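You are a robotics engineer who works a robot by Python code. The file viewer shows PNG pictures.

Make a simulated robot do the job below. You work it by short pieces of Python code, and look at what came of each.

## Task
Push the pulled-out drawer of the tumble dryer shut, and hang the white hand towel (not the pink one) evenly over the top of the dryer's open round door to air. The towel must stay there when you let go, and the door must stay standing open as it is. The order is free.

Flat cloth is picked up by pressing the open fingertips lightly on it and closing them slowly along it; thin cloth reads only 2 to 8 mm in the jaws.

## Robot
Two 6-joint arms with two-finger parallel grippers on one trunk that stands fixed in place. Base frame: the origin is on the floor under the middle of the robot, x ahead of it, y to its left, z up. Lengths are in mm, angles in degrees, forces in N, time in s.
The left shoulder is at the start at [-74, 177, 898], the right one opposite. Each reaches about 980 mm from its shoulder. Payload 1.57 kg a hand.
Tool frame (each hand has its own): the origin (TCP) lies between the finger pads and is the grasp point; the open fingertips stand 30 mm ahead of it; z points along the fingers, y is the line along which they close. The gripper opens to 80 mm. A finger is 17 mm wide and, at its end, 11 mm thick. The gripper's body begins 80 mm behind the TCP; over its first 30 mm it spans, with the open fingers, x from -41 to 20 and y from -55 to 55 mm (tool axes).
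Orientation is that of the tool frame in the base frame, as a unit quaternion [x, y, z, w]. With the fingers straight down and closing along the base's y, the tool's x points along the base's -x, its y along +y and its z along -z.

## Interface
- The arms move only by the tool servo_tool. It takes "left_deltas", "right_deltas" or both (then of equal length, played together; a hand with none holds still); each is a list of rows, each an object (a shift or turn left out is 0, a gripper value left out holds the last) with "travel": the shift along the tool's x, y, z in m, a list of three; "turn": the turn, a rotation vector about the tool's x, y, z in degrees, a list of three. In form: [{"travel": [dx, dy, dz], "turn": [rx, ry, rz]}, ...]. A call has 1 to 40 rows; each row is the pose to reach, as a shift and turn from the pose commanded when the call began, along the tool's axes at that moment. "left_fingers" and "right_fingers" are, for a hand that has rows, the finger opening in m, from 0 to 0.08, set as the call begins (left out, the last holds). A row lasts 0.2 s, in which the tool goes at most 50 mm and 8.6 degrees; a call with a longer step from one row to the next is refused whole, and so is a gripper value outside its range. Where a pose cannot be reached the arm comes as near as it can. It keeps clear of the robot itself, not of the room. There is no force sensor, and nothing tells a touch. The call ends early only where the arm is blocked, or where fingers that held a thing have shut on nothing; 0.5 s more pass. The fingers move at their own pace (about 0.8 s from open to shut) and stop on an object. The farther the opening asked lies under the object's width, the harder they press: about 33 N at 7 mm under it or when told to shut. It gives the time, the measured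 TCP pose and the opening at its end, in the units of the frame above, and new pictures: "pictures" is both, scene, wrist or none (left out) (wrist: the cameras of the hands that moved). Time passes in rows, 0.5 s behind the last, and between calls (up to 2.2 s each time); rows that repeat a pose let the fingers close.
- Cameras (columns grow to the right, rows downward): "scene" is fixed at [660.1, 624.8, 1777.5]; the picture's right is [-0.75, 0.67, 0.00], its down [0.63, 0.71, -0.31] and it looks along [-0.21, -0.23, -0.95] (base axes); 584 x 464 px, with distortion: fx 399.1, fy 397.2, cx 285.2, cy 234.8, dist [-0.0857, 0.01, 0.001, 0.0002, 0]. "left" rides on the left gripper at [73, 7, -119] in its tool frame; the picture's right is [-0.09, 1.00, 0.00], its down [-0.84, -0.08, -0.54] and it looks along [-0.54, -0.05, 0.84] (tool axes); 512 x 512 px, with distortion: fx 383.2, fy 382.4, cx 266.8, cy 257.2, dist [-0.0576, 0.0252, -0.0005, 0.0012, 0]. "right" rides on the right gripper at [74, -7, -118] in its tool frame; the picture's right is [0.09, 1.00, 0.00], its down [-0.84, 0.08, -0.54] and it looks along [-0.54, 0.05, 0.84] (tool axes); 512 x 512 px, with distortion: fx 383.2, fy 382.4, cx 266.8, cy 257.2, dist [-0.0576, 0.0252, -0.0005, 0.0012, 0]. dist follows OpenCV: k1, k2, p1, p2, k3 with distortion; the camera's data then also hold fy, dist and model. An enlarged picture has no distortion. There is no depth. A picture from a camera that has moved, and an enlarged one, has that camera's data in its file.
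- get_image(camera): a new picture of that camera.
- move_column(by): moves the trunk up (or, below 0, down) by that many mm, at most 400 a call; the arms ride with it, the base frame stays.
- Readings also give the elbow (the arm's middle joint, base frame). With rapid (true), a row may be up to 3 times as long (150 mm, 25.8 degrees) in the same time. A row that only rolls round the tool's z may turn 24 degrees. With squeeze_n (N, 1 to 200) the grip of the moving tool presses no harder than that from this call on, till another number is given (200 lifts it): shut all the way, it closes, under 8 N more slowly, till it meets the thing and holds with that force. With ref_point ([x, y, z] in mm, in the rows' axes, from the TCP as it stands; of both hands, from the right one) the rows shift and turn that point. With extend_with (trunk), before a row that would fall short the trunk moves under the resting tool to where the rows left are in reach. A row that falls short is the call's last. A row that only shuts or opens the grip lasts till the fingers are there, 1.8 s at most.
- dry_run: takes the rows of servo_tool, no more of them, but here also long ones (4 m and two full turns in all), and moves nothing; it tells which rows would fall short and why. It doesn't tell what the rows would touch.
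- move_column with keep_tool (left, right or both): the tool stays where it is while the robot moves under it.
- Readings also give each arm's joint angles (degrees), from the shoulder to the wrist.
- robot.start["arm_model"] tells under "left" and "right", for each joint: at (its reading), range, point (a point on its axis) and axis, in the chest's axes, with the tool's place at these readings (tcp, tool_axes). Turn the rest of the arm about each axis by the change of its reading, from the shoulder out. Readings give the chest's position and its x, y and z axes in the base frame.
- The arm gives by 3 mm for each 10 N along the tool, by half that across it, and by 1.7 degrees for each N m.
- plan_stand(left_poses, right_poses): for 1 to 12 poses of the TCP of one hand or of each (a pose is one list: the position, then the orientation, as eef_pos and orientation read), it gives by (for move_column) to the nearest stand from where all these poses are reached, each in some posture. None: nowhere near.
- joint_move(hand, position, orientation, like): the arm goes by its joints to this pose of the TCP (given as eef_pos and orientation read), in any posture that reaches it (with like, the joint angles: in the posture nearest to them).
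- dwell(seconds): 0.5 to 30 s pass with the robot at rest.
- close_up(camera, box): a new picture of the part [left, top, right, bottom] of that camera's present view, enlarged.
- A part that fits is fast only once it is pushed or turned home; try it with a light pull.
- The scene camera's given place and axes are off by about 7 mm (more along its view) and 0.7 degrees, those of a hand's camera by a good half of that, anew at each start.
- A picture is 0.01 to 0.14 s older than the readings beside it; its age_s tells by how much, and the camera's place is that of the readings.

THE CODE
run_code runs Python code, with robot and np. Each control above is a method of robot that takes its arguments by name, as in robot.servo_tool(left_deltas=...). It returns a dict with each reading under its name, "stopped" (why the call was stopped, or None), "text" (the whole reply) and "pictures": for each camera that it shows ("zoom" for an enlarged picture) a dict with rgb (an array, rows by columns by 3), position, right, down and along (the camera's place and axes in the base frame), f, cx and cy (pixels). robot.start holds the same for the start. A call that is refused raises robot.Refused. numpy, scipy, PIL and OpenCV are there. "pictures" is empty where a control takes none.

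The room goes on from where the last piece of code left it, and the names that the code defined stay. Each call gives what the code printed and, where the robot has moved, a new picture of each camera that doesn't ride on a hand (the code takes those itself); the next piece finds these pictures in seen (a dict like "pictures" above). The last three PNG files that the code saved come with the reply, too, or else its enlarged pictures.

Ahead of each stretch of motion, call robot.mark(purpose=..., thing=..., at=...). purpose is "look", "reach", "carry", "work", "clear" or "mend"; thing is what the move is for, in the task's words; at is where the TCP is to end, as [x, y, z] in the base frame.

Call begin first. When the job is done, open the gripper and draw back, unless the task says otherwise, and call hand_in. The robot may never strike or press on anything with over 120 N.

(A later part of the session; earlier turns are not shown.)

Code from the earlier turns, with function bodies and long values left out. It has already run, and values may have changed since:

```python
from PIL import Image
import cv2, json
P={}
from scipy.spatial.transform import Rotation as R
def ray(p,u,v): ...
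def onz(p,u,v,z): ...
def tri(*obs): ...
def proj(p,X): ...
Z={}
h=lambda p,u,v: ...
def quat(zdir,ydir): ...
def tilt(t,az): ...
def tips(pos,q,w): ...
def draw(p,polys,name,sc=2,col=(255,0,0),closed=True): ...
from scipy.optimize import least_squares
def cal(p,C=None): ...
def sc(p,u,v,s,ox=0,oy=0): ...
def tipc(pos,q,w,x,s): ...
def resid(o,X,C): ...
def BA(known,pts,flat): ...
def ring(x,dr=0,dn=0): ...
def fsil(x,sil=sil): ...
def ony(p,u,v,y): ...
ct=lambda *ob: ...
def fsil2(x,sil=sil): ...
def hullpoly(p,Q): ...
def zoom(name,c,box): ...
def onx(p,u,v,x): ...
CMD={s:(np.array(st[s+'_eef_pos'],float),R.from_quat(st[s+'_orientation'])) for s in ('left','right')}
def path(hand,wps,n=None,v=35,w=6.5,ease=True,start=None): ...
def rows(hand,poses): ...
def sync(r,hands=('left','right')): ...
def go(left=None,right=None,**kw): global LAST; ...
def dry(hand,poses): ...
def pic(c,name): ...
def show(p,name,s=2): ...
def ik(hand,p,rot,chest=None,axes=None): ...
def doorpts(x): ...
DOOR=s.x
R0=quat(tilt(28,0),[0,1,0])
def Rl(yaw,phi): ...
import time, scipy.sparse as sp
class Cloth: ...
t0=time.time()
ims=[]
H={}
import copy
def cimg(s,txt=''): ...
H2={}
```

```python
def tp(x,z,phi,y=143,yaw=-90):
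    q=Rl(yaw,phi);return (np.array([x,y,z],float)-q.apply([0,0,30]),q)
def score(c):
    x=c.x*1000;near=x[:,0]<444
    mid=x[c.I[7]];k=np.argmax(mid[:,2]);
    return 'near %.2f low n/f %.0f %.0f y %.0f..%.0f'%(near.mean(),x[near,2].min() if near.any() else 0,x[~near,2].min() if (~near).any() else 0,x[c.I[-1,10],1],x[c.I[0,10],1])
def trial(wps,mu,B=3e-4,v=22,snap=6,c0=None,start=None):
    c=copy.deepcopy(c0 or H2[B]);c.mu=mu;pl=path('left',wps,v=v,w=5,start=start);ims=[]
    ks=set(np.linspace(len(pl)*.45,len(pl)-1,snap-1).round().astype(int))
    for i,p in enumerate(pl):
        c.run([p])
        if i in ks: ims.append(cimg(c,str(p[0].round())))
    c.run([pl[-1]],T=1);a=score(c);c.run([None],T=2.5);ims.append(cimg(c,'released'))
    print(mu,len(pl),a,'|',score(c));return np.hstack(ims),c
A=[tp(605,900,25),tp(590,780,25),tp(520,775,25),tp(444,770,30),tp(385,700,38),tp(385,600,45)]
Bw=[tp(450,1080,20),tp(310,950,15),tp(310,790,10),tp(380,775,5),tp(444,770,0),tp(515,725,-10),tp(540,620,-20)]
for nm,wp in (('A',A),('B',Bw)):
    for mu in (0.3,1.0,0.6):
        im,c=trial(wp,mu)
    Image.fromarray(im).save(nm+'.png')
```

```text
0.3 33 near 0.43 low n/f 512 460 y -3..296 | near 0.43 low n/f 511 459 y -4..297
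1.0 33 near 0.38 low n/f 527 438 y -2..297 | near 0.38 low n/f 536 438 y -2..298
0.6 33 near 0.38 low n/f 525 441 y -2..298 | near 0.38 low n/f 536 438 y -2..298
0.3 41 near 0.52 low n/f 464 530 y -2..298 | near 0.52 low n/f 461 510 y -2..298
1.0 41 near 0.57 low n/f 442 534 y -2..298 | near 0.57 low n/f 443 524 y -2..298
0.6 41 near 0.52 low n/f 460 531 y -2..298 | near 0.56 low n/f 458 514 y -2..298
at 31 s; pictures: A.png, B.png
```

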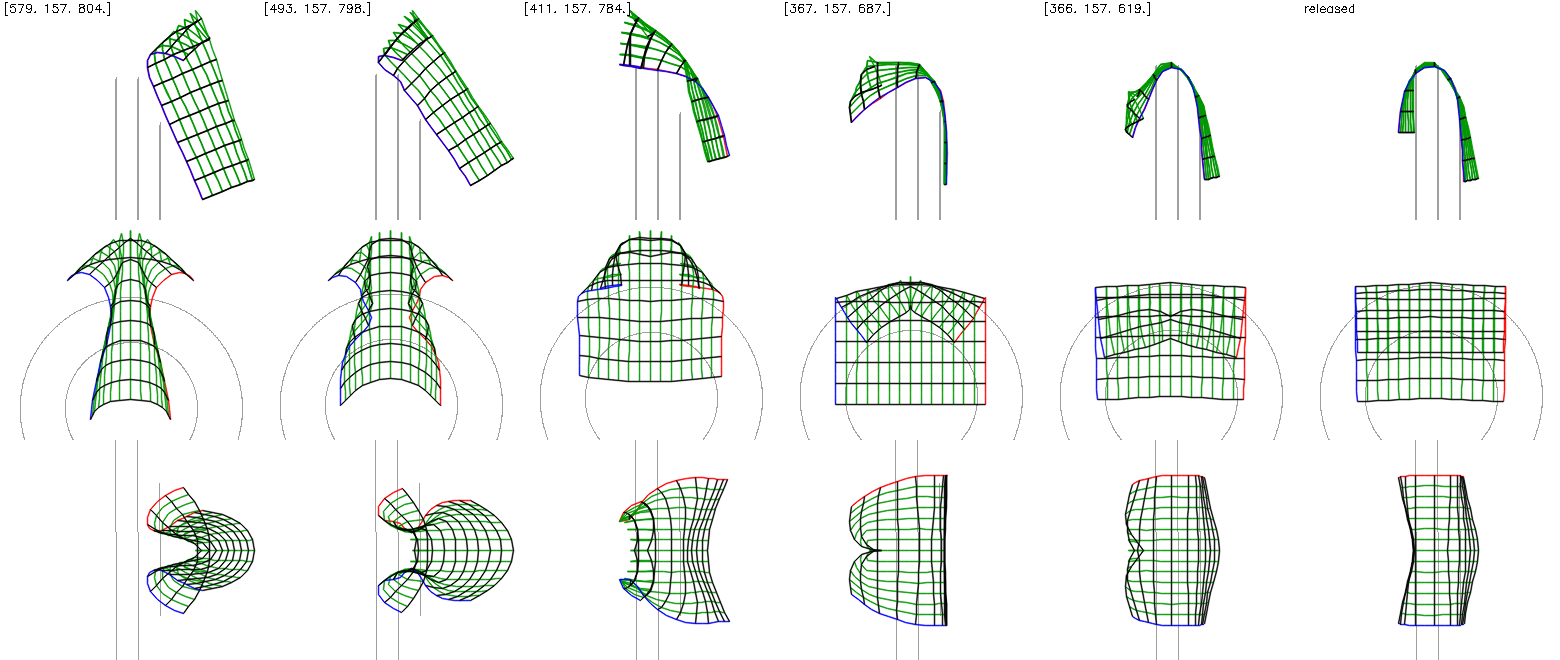

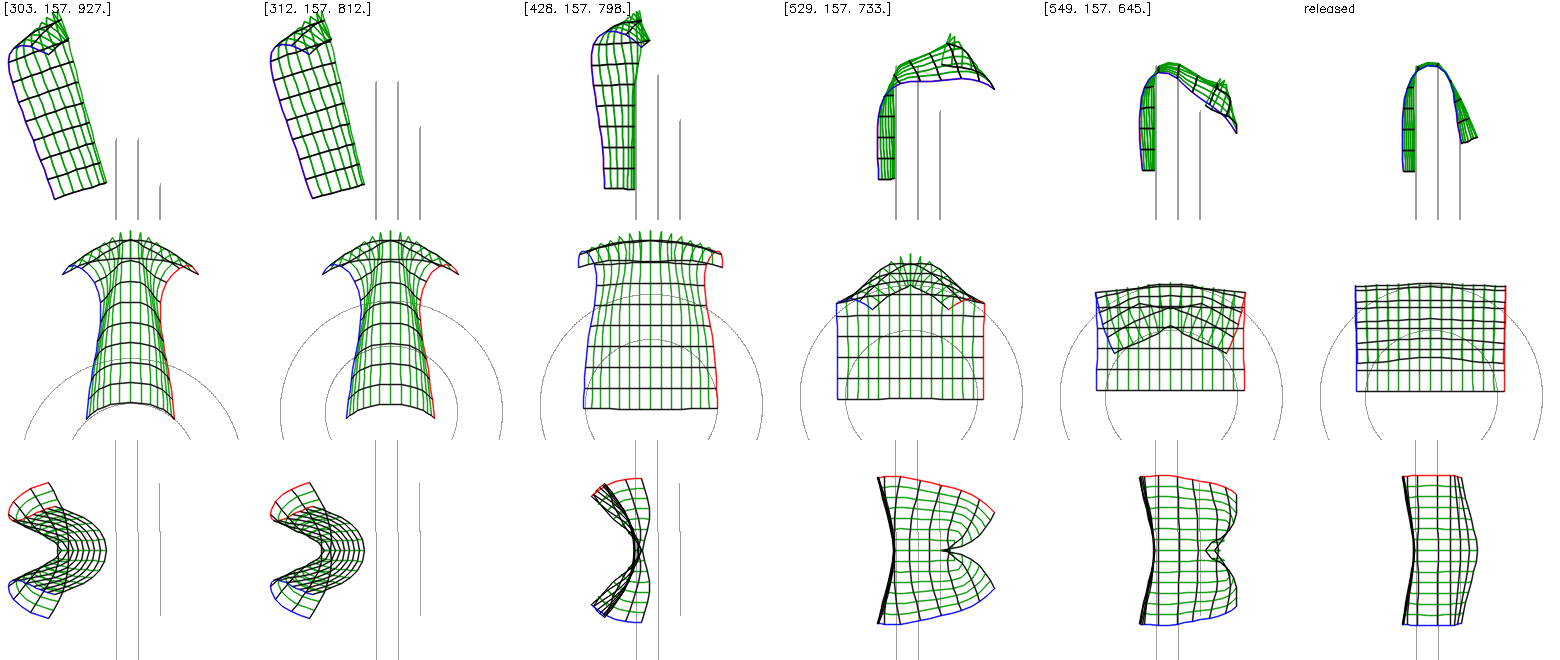

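```python
Y=146
B1=[tp(450,1080,18,Y),tp(335,1030,12,Y),tp(312,940,8,Y),tp(335,835,5,Y)]
B2=[tp(390,785,3,Y),tp(455,762,0,Y),tp(525,712,-6,Y),tp(560,620,-12,Y)]
for mu in (0.3,1.0,0.6):
    im,c=trial(B1+B2,mu)
    x=c.x[c.I[7]]*1000;k=np.nonzero(x[:,0]<444)[0][0];print('crest at v',np.interp(444,[x[k,0],x[k-1,0]],[k,k-1])*417/20)
Image.fromarray(im).save('B.png')
pl=path('left',B1+B2,v=25,w=5);print(len(pl))
for p,q in pl[::3]+pl[-1:]: print(p.round(),ik('left',p,q))
dry('left',pl);
```

```text
0.3 39 near 0.48 low n/f 480 532 y 3..301 | near 0.49 low n/f 478 490 y 2..303
crest at v 208.94416027783805
1.0 39 near 0.52 low n/f 461 534 y 1..301 | near 0.52 low n/f 461 506 y 1..302
crest at v 192.4370435538757
0.6 39 near 0.52 low n/f 476 533 y 2..301 | near 0.52 low n/f 472 495 y 1..302
crest at v 202.5029746636733
35
[ 582.  165. 1130.] [  10.4   17.2   80.5   36.3   67.6 -116.1  562.1]
[ 516.  162. 1122.] [  11.3    7.4   84.9   35.3   70.5 -115.   515.1]
[ 445.  160. 1106.] [  12.6   -2.3   88.9   34.4   74.  -114.2  461.9]
[ 368.  160. 1082.] [  14.9  -12.5   92.8   33.5   78.2 -114.2  401.3]
[ 322.  160. 1041.] [  16.3  -16.5   99.5   32.5   81.7 -113.5  350.4]
[308. 160. 965.] [  15.9  -11.1  115.1   31.4   84.1 -111.6  299.9]
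[322. 160. 891.] [  14.6    2.2  131.6   30.6   85.1 -109.4  282.9]
[358. 160. 831.] [  12.7   17.3  141.3   29.9   85.9 -106.8  310.5]
[425. 160. 799.] [  10.7   29.6  139.1   29.2   87.  -103.7  381.5]
[493. 160. 768.] [   9.    42.   132.9   28.4   89.8 -100.3  463.3]
[541. 160. 718.] [  8.   55.6 128.4  27.8  93.5 -97.2 531.4]
[564. 160. 655.] [  7.5  68.8 126.2  27.5  96.7 -94.9 579.1]
[566. 160. 646.] [  7.5  70.5 126.   27.4  97.1 -94.7 584.3]
every row is in reach
at 31 s; pictures: scene, B.png
```

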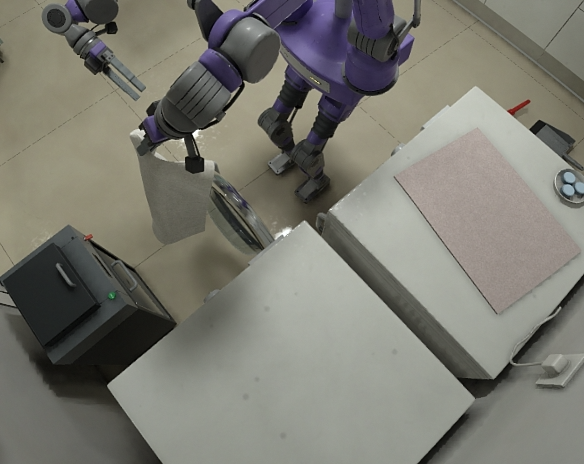

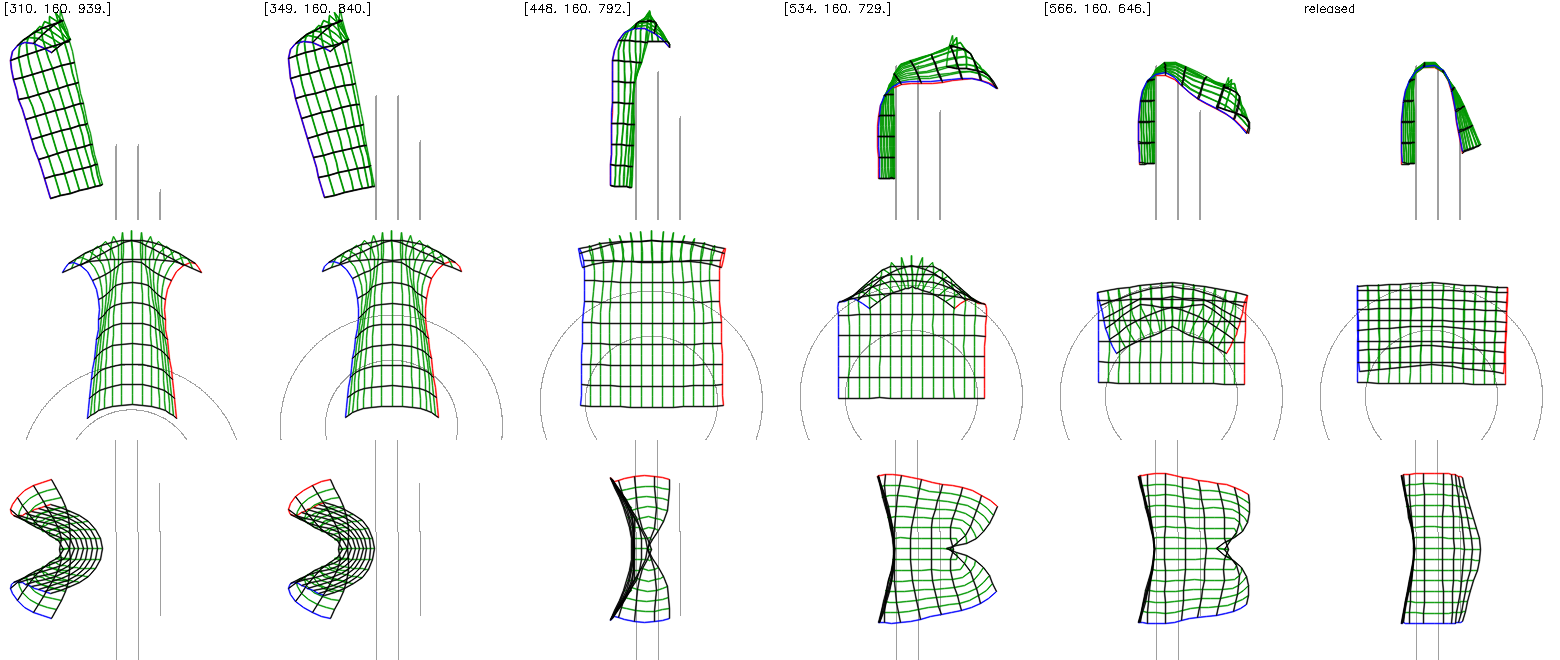

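```python
robot.mark(purpose='carry',thing='white hand towel, over the top of the open round door',at=[568,160,643])
pl=path('left',B1+B2[:2],v=25,w=5);print(len(pl))
r=go(left=pl,pictures='wrist')
P['l10']=r['pictures']['left'];show(P['l10'],'l10');show(pic('right','r10'),'r10');zoom('s_t10','scene',[160,130,330,290]);
```

```text
27
t: 36.7
left_eef_pos: [456.0, 159.9, 789.4]
left_orientation: [0.687, 0.685, -0.171, 0.171]
left_grip_width: 4.2
left_joint angles: [9.7, 34.2, 0.0, 136.2, 28.9, 87.7, -102.5]
left_elbow: [174.4, 207.2, 1256.2]
right_eef_pos: [503.9, -139.7, 946.6]
right_orientation: [-0.111, 0.88, 0.458, -0.055]
right_grip_width: 80.0
right_joint angles: [13.4, 36.8, 0.0, 112.0, 51.3, 107.3, -23.2]
right_elbow: [183.7, -219.7, 1244.6]
left joints allow a turn about the tool's z of: [70.0, -270.0]
trunk travel left (down, up): [-280.0, 47.0]
chest position: [-82.4, 0.4, 1001.6]
chest axes: [[0.9906, 0.0, -0.1367], [0.0, 1.0, -0.0001], [0.1367, 0.0001, 0.9906]]
left err [ 1.  -0.2  0.9] [ 0.01 -0.04 -0.16]
at 38 s; pictures: scene, l10.png, r10.png, s_t10.png
```

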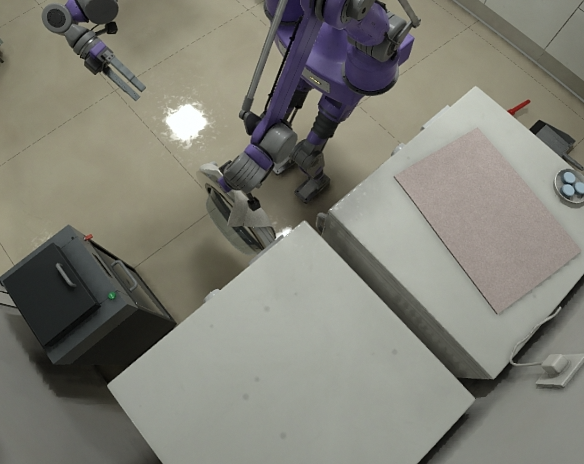

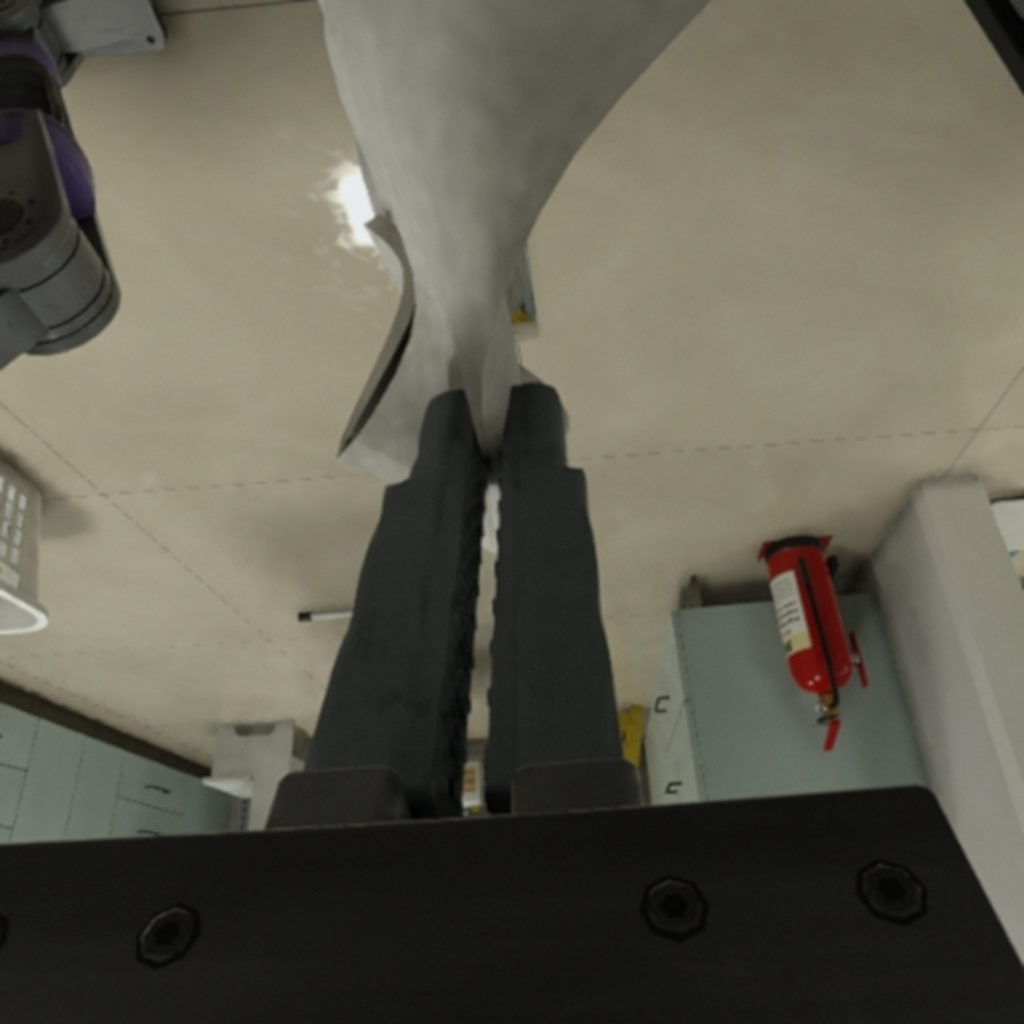

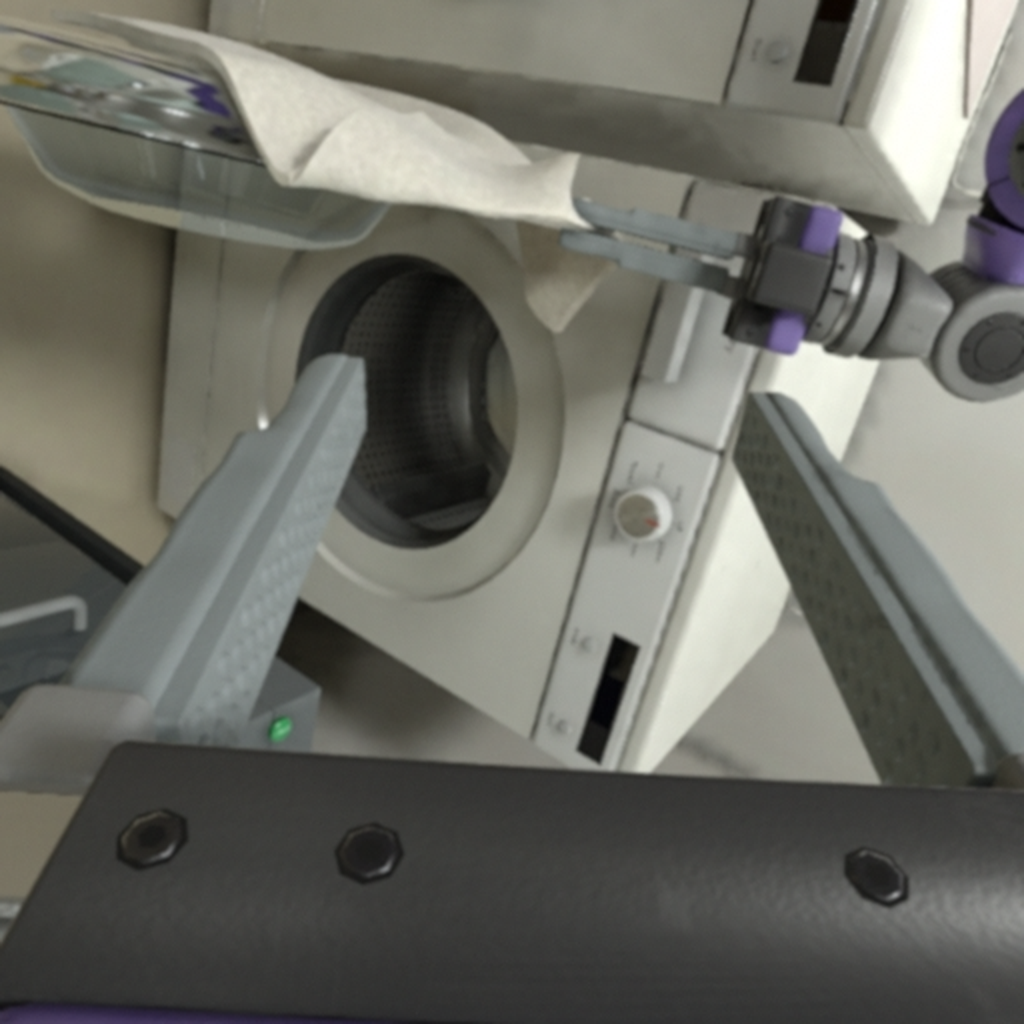

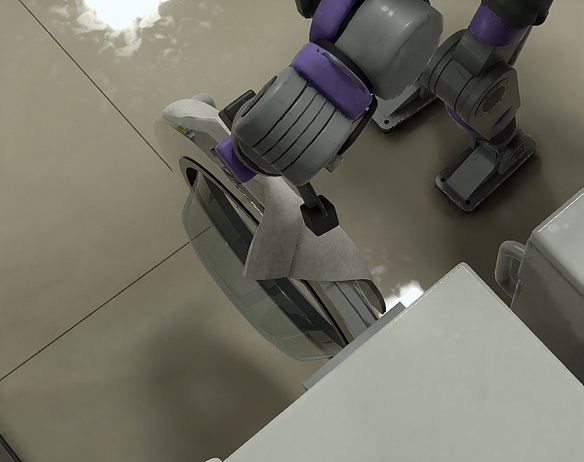

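```python
print('+y corner',ct((Z['s_t10'],243,277),h(P['r10'],557,331)))
print('-y corner',ct((Z['s_t10'],163,111),h(P['r10'],283,183)))
print(proj(cal(P['l10']),ct((Z['s_t10'],163,111),h(P['r10'],283,183))[0])*2)
print('flap',ct(h(P['l10'],340,455),h(P['r10'],578,154)))
print('low -y',[onz(cal(P['r10']),52/2,14/2,z).round() for z in (420,440,460)])
print('+y side',[onx(Z['s_t10'],u,v,x) for u,v in [(371,279),(386,312)] for x in (390,410)])
zoom('s_t10b','scene',[195,150,305,255]);zoom('r10b','right',[0,0,320,200]);
```

```text
+y corner (array([529.7, 240. , 726.5]), [0.2, 0.2])
-y corner (array([470.5,  17.5, 678. ]), [0.9, 0.9])
[[563.06746063 429.54305672]]
flap (array([420.3, 141.8, 766.8]), [1.1, 1.1])
low -y [array([407.,  34., 420.]), array([409.,  24., 440.]), array([411.,  14., 460.])]
+y side [array([390. , 261.9, 505.8]), array([410. , 288.5, 599.8]), array([390. , 287.8, 438.2]), array([410. , 312.5, 537.3])]
at 39 s; pictures: s_t10b.png, r10b.png
```

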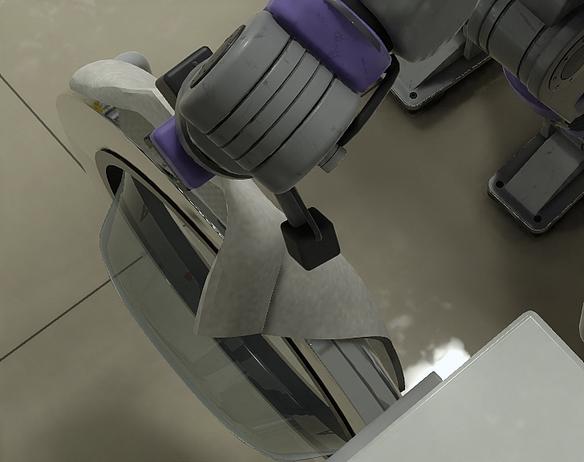

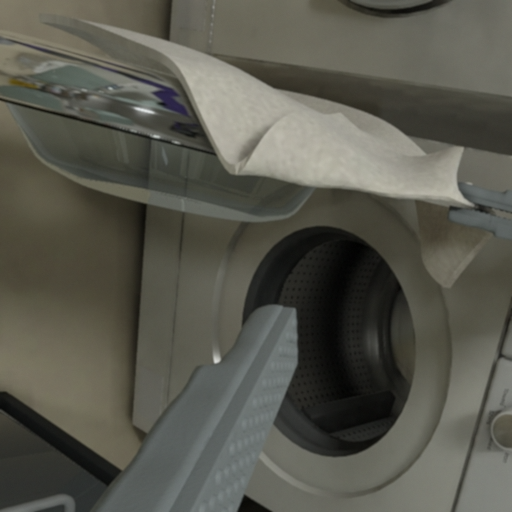

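```python
Y=144
pl=path('left',[tp(525,712,-6,Y),tp(558,625,-12,Y)],v=20,w=5);print(len(pl))
r=go(left=pl,pictures='wrist')
P['l11']=r['pictures']['left'];show(P['l11'],'l11');zoom('r11b','right',[0,0,320,320]);zoom('s_t11','scene',[180,150,310,275]);
show(Z['r11b'],'r11b');show(Z['s_t11'],'s_t11')
```

```text
12
t: 41.9
left_eef_pos: [564.9, 157.3, 650.5]
left_orientation: [0.664, 0.7, -0.241, 0.1]
left_grip_width: 4.2
left_joint angles: [7.2, 69.3, 0.0, 126.3, 27.6, 96.8, -94.5]
left_elbow: [281.5, 217.3, 1074.4]
right_eef_pos: [503.7, -139.7, 946.7]
right_orientation: [-0.111, 0.88, 0.458, -0.055]
right_grip_width: 80.0
right_joint angles: [13.4, 36.8, 0.0, 112.0, 51.3, 107.3, -23.2]
right_elbow: [183.7, -219.7, 1244.6]
left joints allow a turn about the tool's z of: [70.0, -260.0]
trunk travel left (down, up): [-280.0, 47.0]
chest position: [-82.6, 0.3, 1001.6]
chest axes: [[0.9906, 0.0, -0.1366], [0.0, 1.0, 0.0], [0.1366, 0.0, 0.9906]]
left err [ 1.4 -0.8 -0.4] [-0.06 -0.18  0.07]
at 43 s; pictures: scene, l11.png, r11b.png, s_t11.png
```

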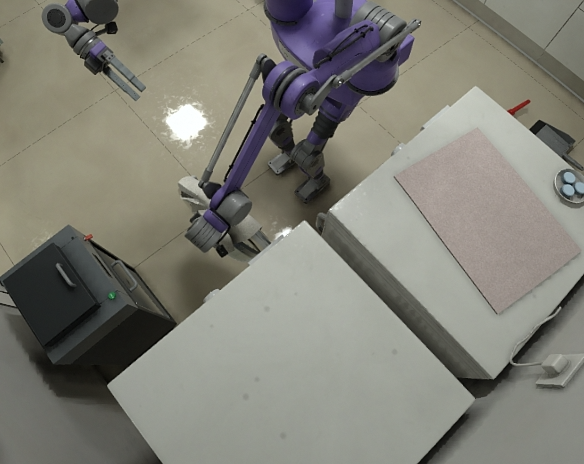

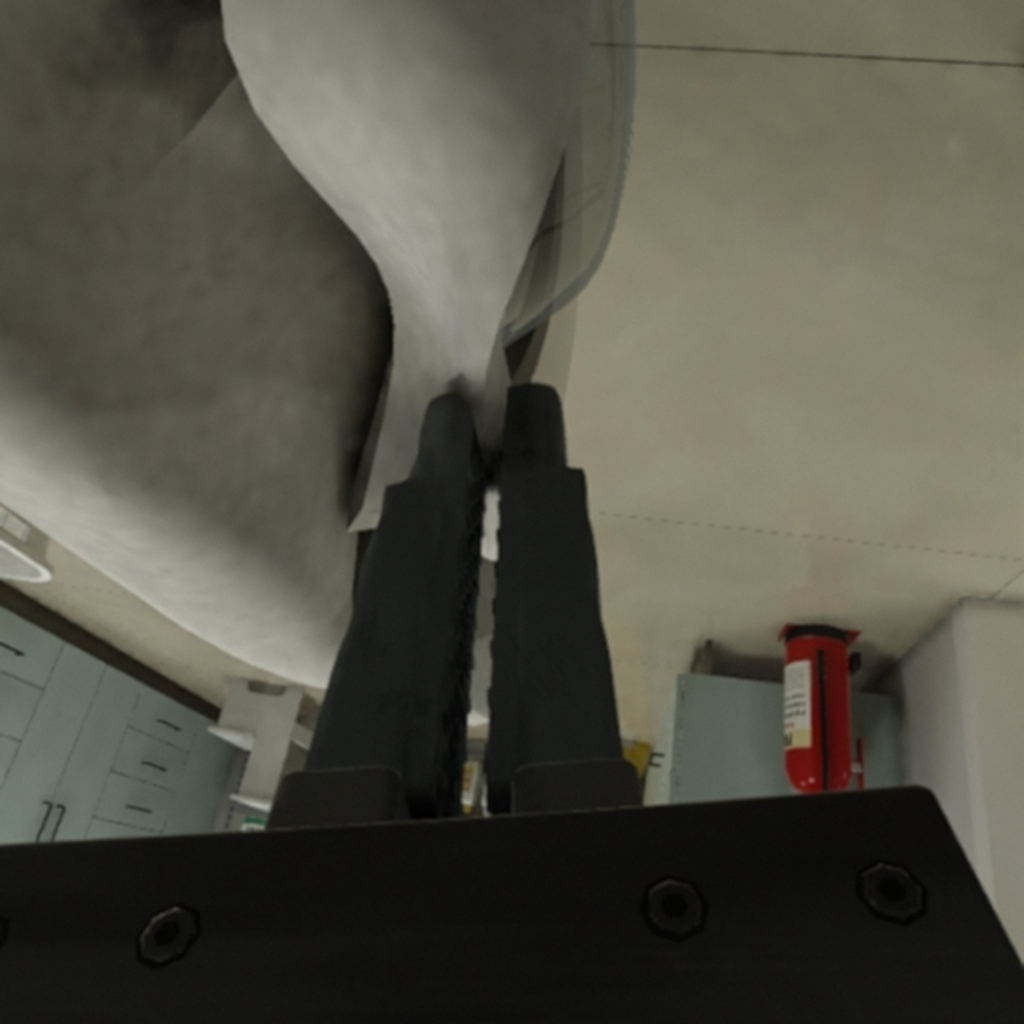

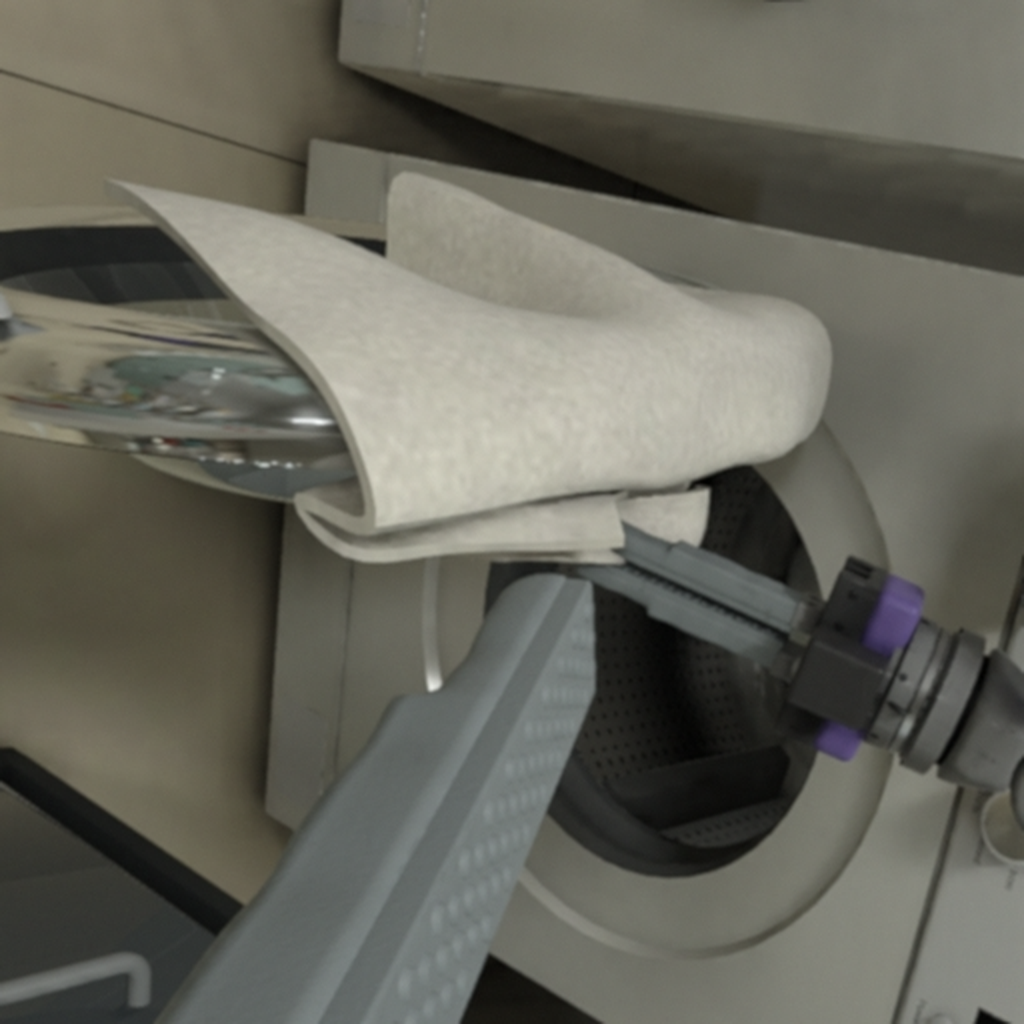

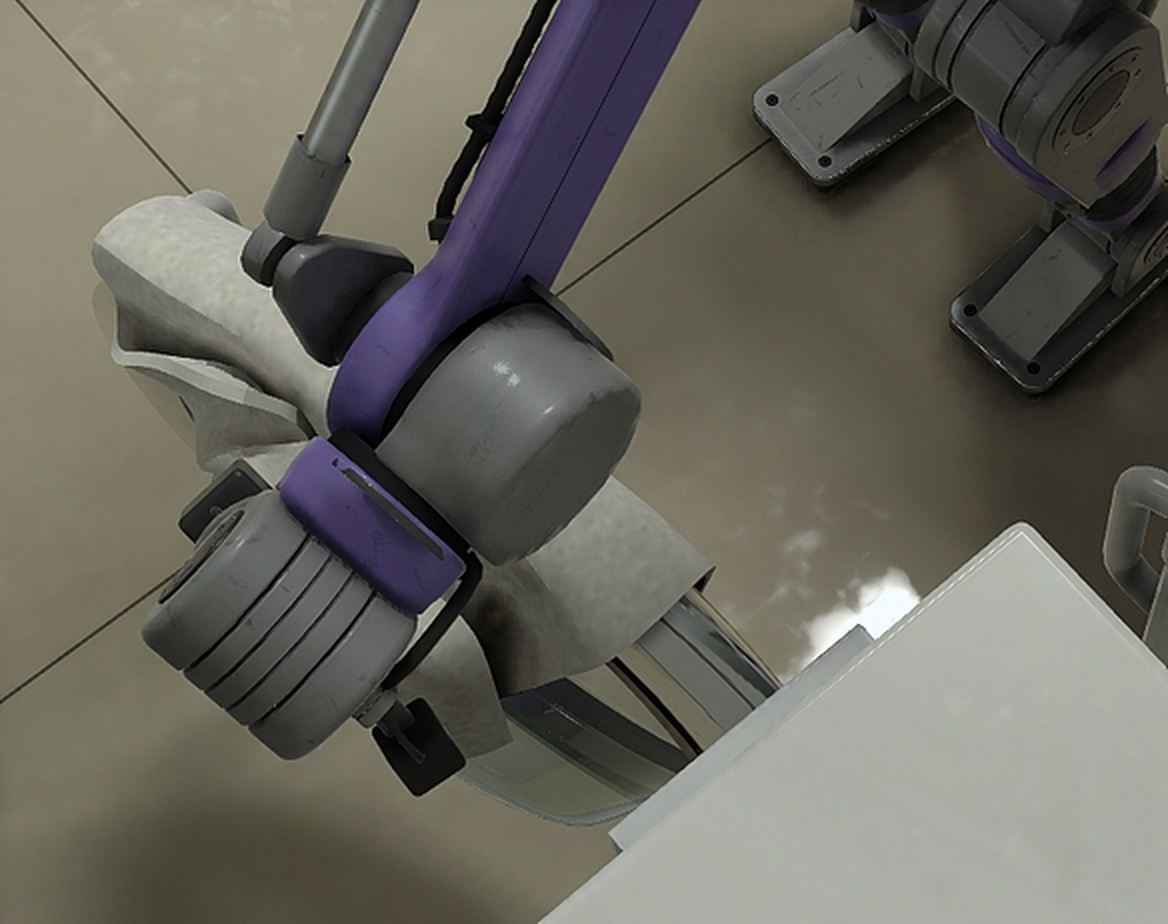

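```python
PIV=np.array([455,382,0.])
def door_at(a):
    x=DOOR.copy();x[:3]=PIV+R.from_euler('z',a,degrees=True).apply(DOOR[:3]-PIV);x[3]+=a;return x
pic('right','r11');pic('scene','s11')
def ov(p,angs,s=2):
    q=cal(p);im=cv2.resize(np.ascontiguousarray(p['rgb']),None,fx=s,fy=s,interpolation=cv2.INTER_CUBIC)
    for a,col in zip(angs,[(255,0,0),(0,255,0),(0,0,255)]):
        uv=(proj(q,hullpoly(q,doorpts(door_at(a))))+.5)*s-.5
        cv2.polylines(im,[(uv*16).round().astype(np.int32)],True,col,1,cv2.LINE_AA,4)
    return im
Image.fromarray(ov(Z['r11b'],[0,8,12])).save('a.png');Image.fromarray(ov(Z['s_t11'],[0,8,12])).save('b.png');show(P['r11'],'r11')
```

```text
at 43 s; pictures: a.png, b.png, r11.png
```

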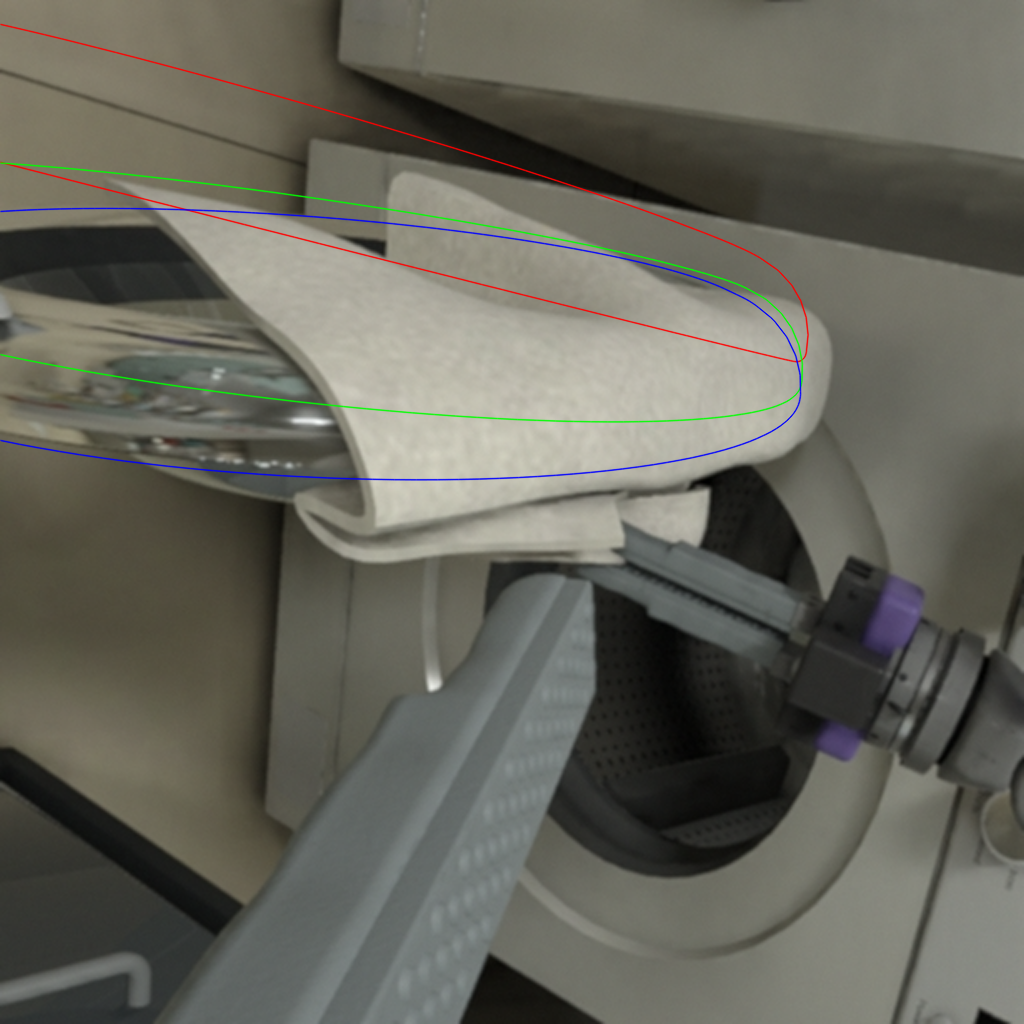

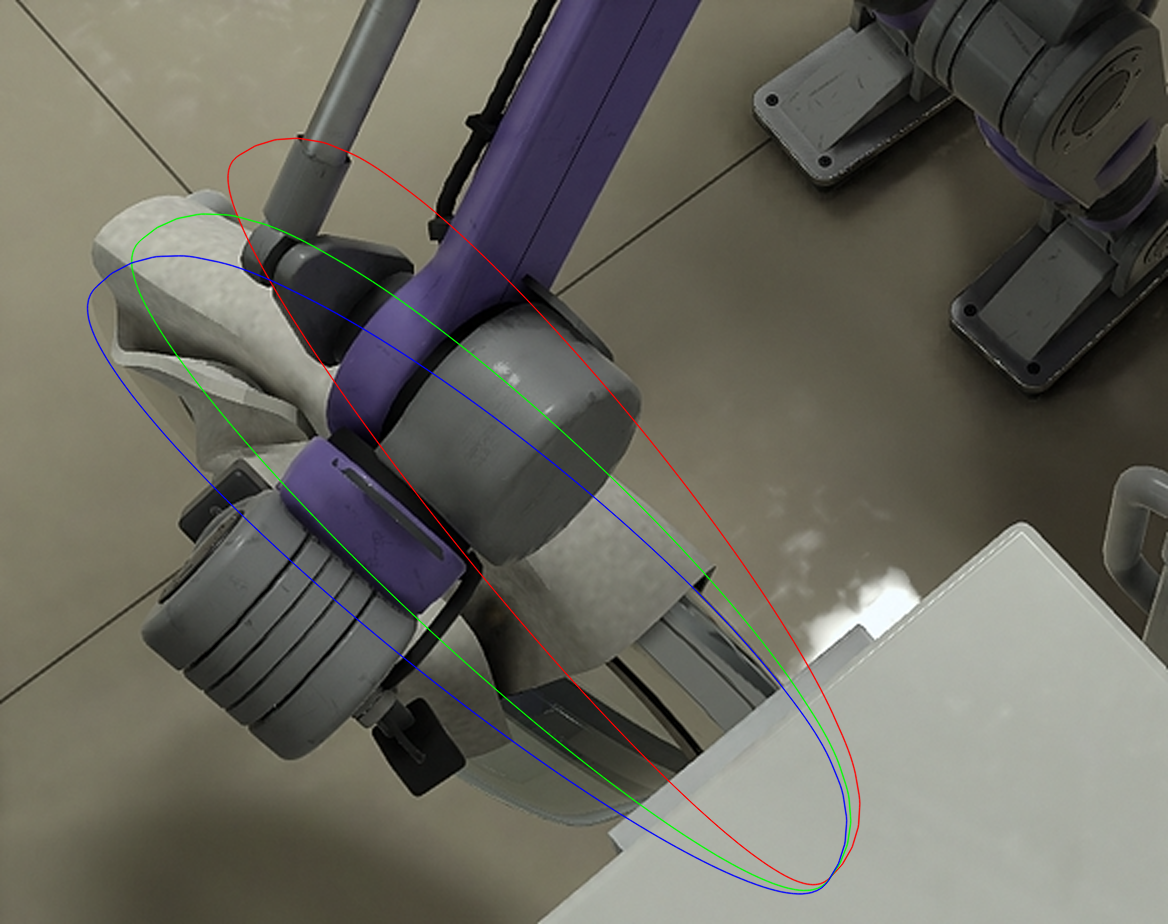

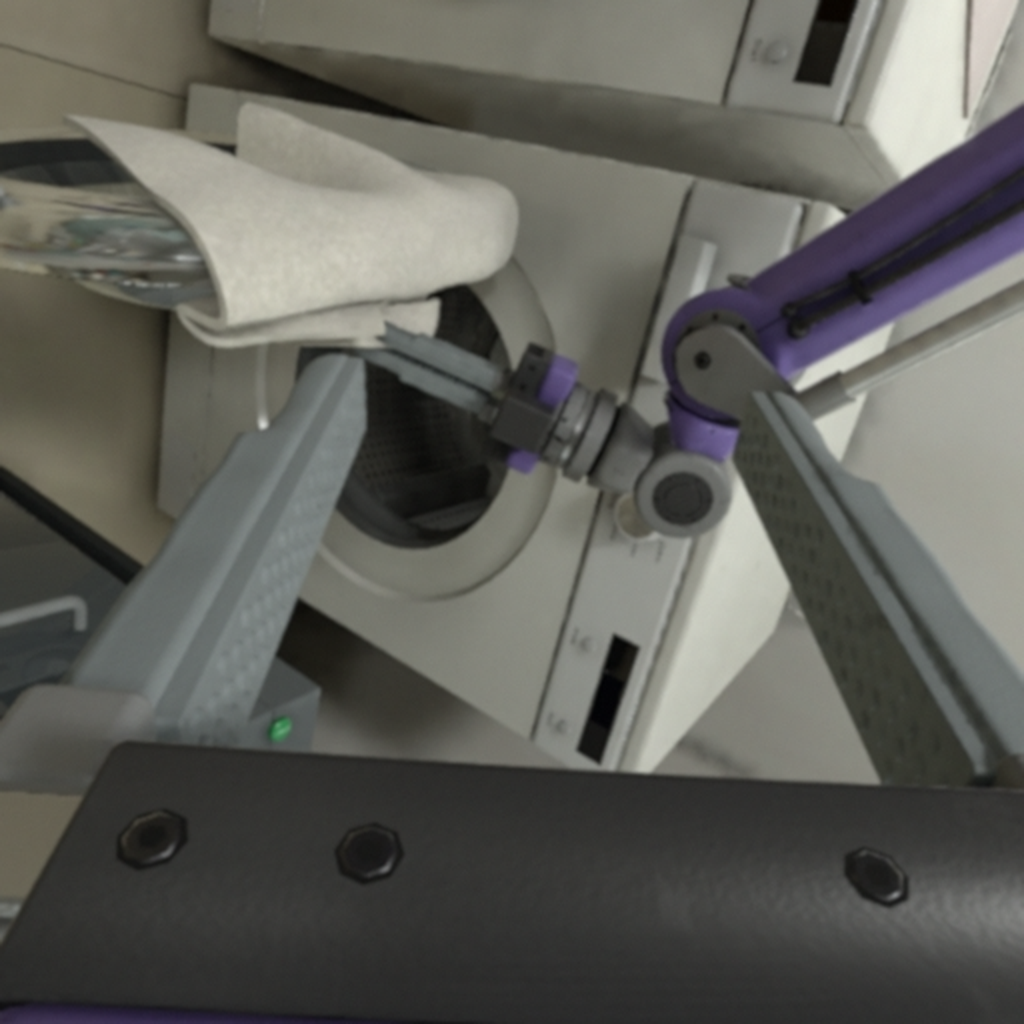

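```python
def doorang(obs):
    s=least_squares(lambda a:fsil2(door_at(a[0]),obs)[:-1],[8.]);return s.x.round(2),s.fun.round(1)
print(doorang([h(Z['r11b'],u,v) for u,v in [(10,207),(70,205),(10,432),(100,449),(250,466)]]+[h(Z['s_t11'],u,v) for u,v in [(92,300),(150,405)]]))
print('near +y',ct(h(Z['s_t11'],715,567),h(Z['r11b'],398,175)))
print('near -y',[onz(cal(Z['r11b']),107/2,181/2,z).round() for z in (420,450,480,510)])
print('bulge',[onz(cal(Z['r11b']),398/2,175/2,z).round() for z in (420,450,480,510)])
print('low edge',[onz(cal(Z['r11b']),387/2,255/2,z).round() for z in (420,450,480,510)])
print('s +y',[onz(cal(Z['s_t11']),715/2,567/2,z).round() for z in (420,450,480,510,560,620)])
print('-y crest',ct(h(Z['s_t11'],97,240),h(Z['r11b'],372,520)))
print('-y fold',ct(h(Z['s_t11'],115,358),h(Z['r11b'],345,555)))
print('far +y corner',ct(h(Z['s_t11'],510,742),h(Z['r11b'],709,489)))
zoom('r11c','right',[20,30,170,190]);zoom('s_t11c','scene',[170,160,235,225]);zoom('s_t11d','scene',[225,205,290,270]);
```

```text
(array([11.58]), array([-0.9, -0.5, -0.8,  0.1,  0.5, -0.2, -0.9]))
near +y (array([408.4, 207.3, 396.7]), [14.5, 14.5])
near -y [array([463.,  43., 420.]), array([463.,  28., 450.]), array([463.,  12., 480.]), array([463.,  -3., 510.])]
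bulge [array([424., 186., 420.]), array([426., 164., 450.]), array([428., 141., 480.]), array([430., 118., 510.])]
low edge [array([464., 184., 420.]), array([464., 162., 450.]), array([464., 139., 480.]), array([463., 116., 510.])]
s +y [array([398., 216., 420.]), array([404., 225., 450.]), array([410., 234., 480.]), array([416., 243., 510.]), array([425., 258., 560.]), array([437., 275., 620.])]
-y crest (array([545.7,   5.2, 660.9]), [0.4, 0.4])
-y fold (array([569.5,  30. , 615.4]), [1.2, 1.2])
far +y corner (array([542.7, 269.6, 590.5]), [4.2, 4.2])
at 43 s; pictures: r11c.png, s_t11c.png, s_t11d.png
```

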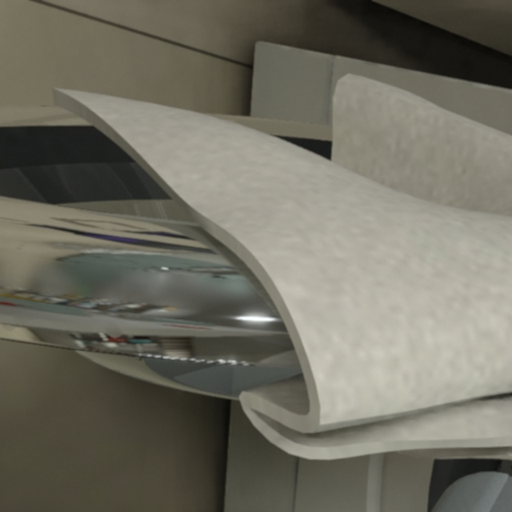

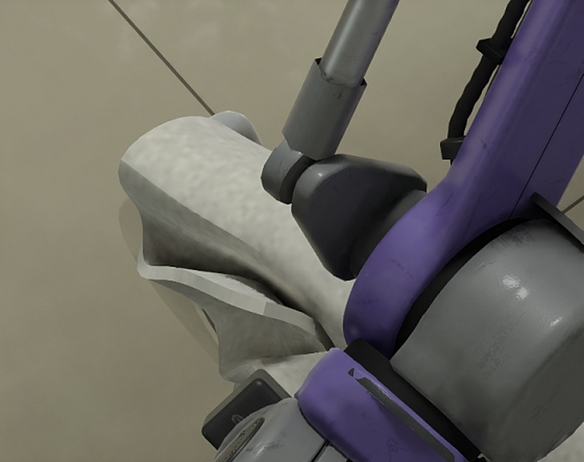

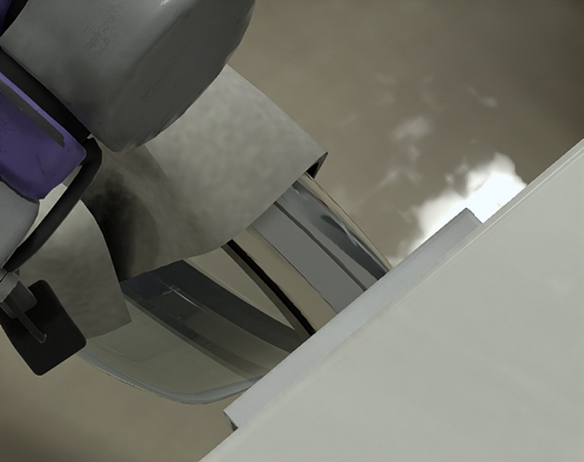

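```python
def dp(a,n=18.5,u=415,z=532,t=25,back=0):
    ar=np.radians(a);tip=PIV+u*np.array([np.sin(ar),-np.cos(ar),0])+n*np.array([np.cos(ar),np.sin(ar),0])+[0,0,z]
    q=R.from_euler('z',a+5,degrees=True)*R.from_euler('x',t,degrees=True)*R.from_quat([0,1,0,0])
    return (tip-q.apply([0,0,30+back]),q)
print('far face x at u=415:',DOOR[0]+DOOR[5]+np.radians(DOOR[3])*(DOOR[1]+33))
app=path('right',[dp(11.6,n=42,back=130),dp(11.6,n=36)],v=32,w=6);print(len(app))
for p,q in app[::2]+app[-1:]+[dp(11.6),dp(6),dp(0)]: print(p.round(),(p+q.apply([0,0,30])).round(),ik('right',p,q))
dry('right',app+[dp(11.6),dp(6),dp(0)]);
```

```text
far face x at u=415: 465.1833651620799
16
[ 507. -139.  941.] [ 501. -116.  923.] [ 13.   37.5 111.9  50.5 106.7 -23.  525.9]
[ 537. -134.  893.] [ 531. -112.  874.] [ 10.8  43.9 112.4  45.9 103.3 -23.1 545.6]
[ 565. -124.  837.] [ 560. -104.  815.] [  8.   50.8 113.5  40.3  99.4 -22.6 563.8]
[ 585. -110.  781.] [580. -93. 757.] [  5.1  56.9 115.2  34.7  95.6 -21.5 576.6]
[596. -95. 725.] [592. -81. 699.] [  2.1  62.5 117.8  29.   92.2 -19.8 584.8]
[599. -78. 669.] [595. -66. 642.] [ -0.7  68.  121.1  23.9  89.5 -17.6 590.6]
[593. -56. 614.] [589. -44. 587.] [ -2.6  74.8 124.7  23.9  88.7 -16.  598.4]
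[580. -34. 568.] [577. -22. 541.] [ -4.4  80.2 128.2  23.8  88.  -14.3 603. ]
[577. -29. 559.] [574. -17. 532.] [ -4.8  81.3 128.9  23.8  87.8 -13.9 603.8]
[560. -33. 559.] [557. -21. 532.] [ -4.7  78.8 133.   23.8  87.9 -14.1 587.7]
[519. -41. 559.] [517. -29. 532.] [ -4.1  73.4 143.3  24.3  85.8  -9.5 541.5]
[475. -46. 559.] [474. -33. 532.] [ -3.9  69.7 153.2  24.6  83.4  -4.3 492.4]
every row is in reach
at 43 s; pictures: scene
```

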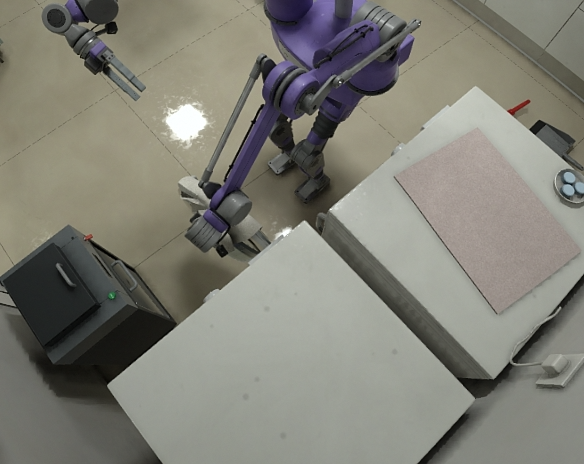

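```python
robot.mark(purpose='mend',thing="dryer's open round door, back to where it stood",at=dp(0)[0].round().tolist())
r=go(right=app,right_fingers=0.0,pictures='wrist')
P['r12']=r['pictures']['right'];Image.fromarray(ov(P['r12'],[0,11.6])).save('a.png');zoom('s_t12','scene',[140,130,310,275]);show(Z['s_t12'],'s_t12')
```

```text
t: 46.5
left_eef_pos: [564.8, 157.2, 650.6]
left_orientation: [0.664, 0.7, -0.24, 0.102]
left_grip_width: 4.2
left_joint angles: [7.1, 69.2, 0.0, 126.4, 27.6, 96.7, -94.5]
left_elbow: [280.8, 217.2, 1077.2]
right_eef_pos: [580.2, -29.0, 559.5]
right_orientation: [-0.142, 0.966, 0.214, -0.03]
right_grip_width: 0.0
right_joint angles: [-4.9, 81.4, 0.0, 129.0, 23.7, 87.7, -13.9]
right_elbow: [289.8, -148.5, 1001.6]
right joints allow a turn about the tool's z of: [180.0, -150.0]
trunk travel left (down, up): [-280.0, 47.0]
chest position: [-82.6, 0.3, 1001.6]
chest axes: [[0.9906, 0.0, -0.1366], [0.0, 1.0, 0.0], [0.1366, 0.0, 0.9906]]
right err [2.9 0.4 0.3] [ 0.01 -0.17  0.09]
at 47 s; pictures: scene, a.png, s_t12.png
```

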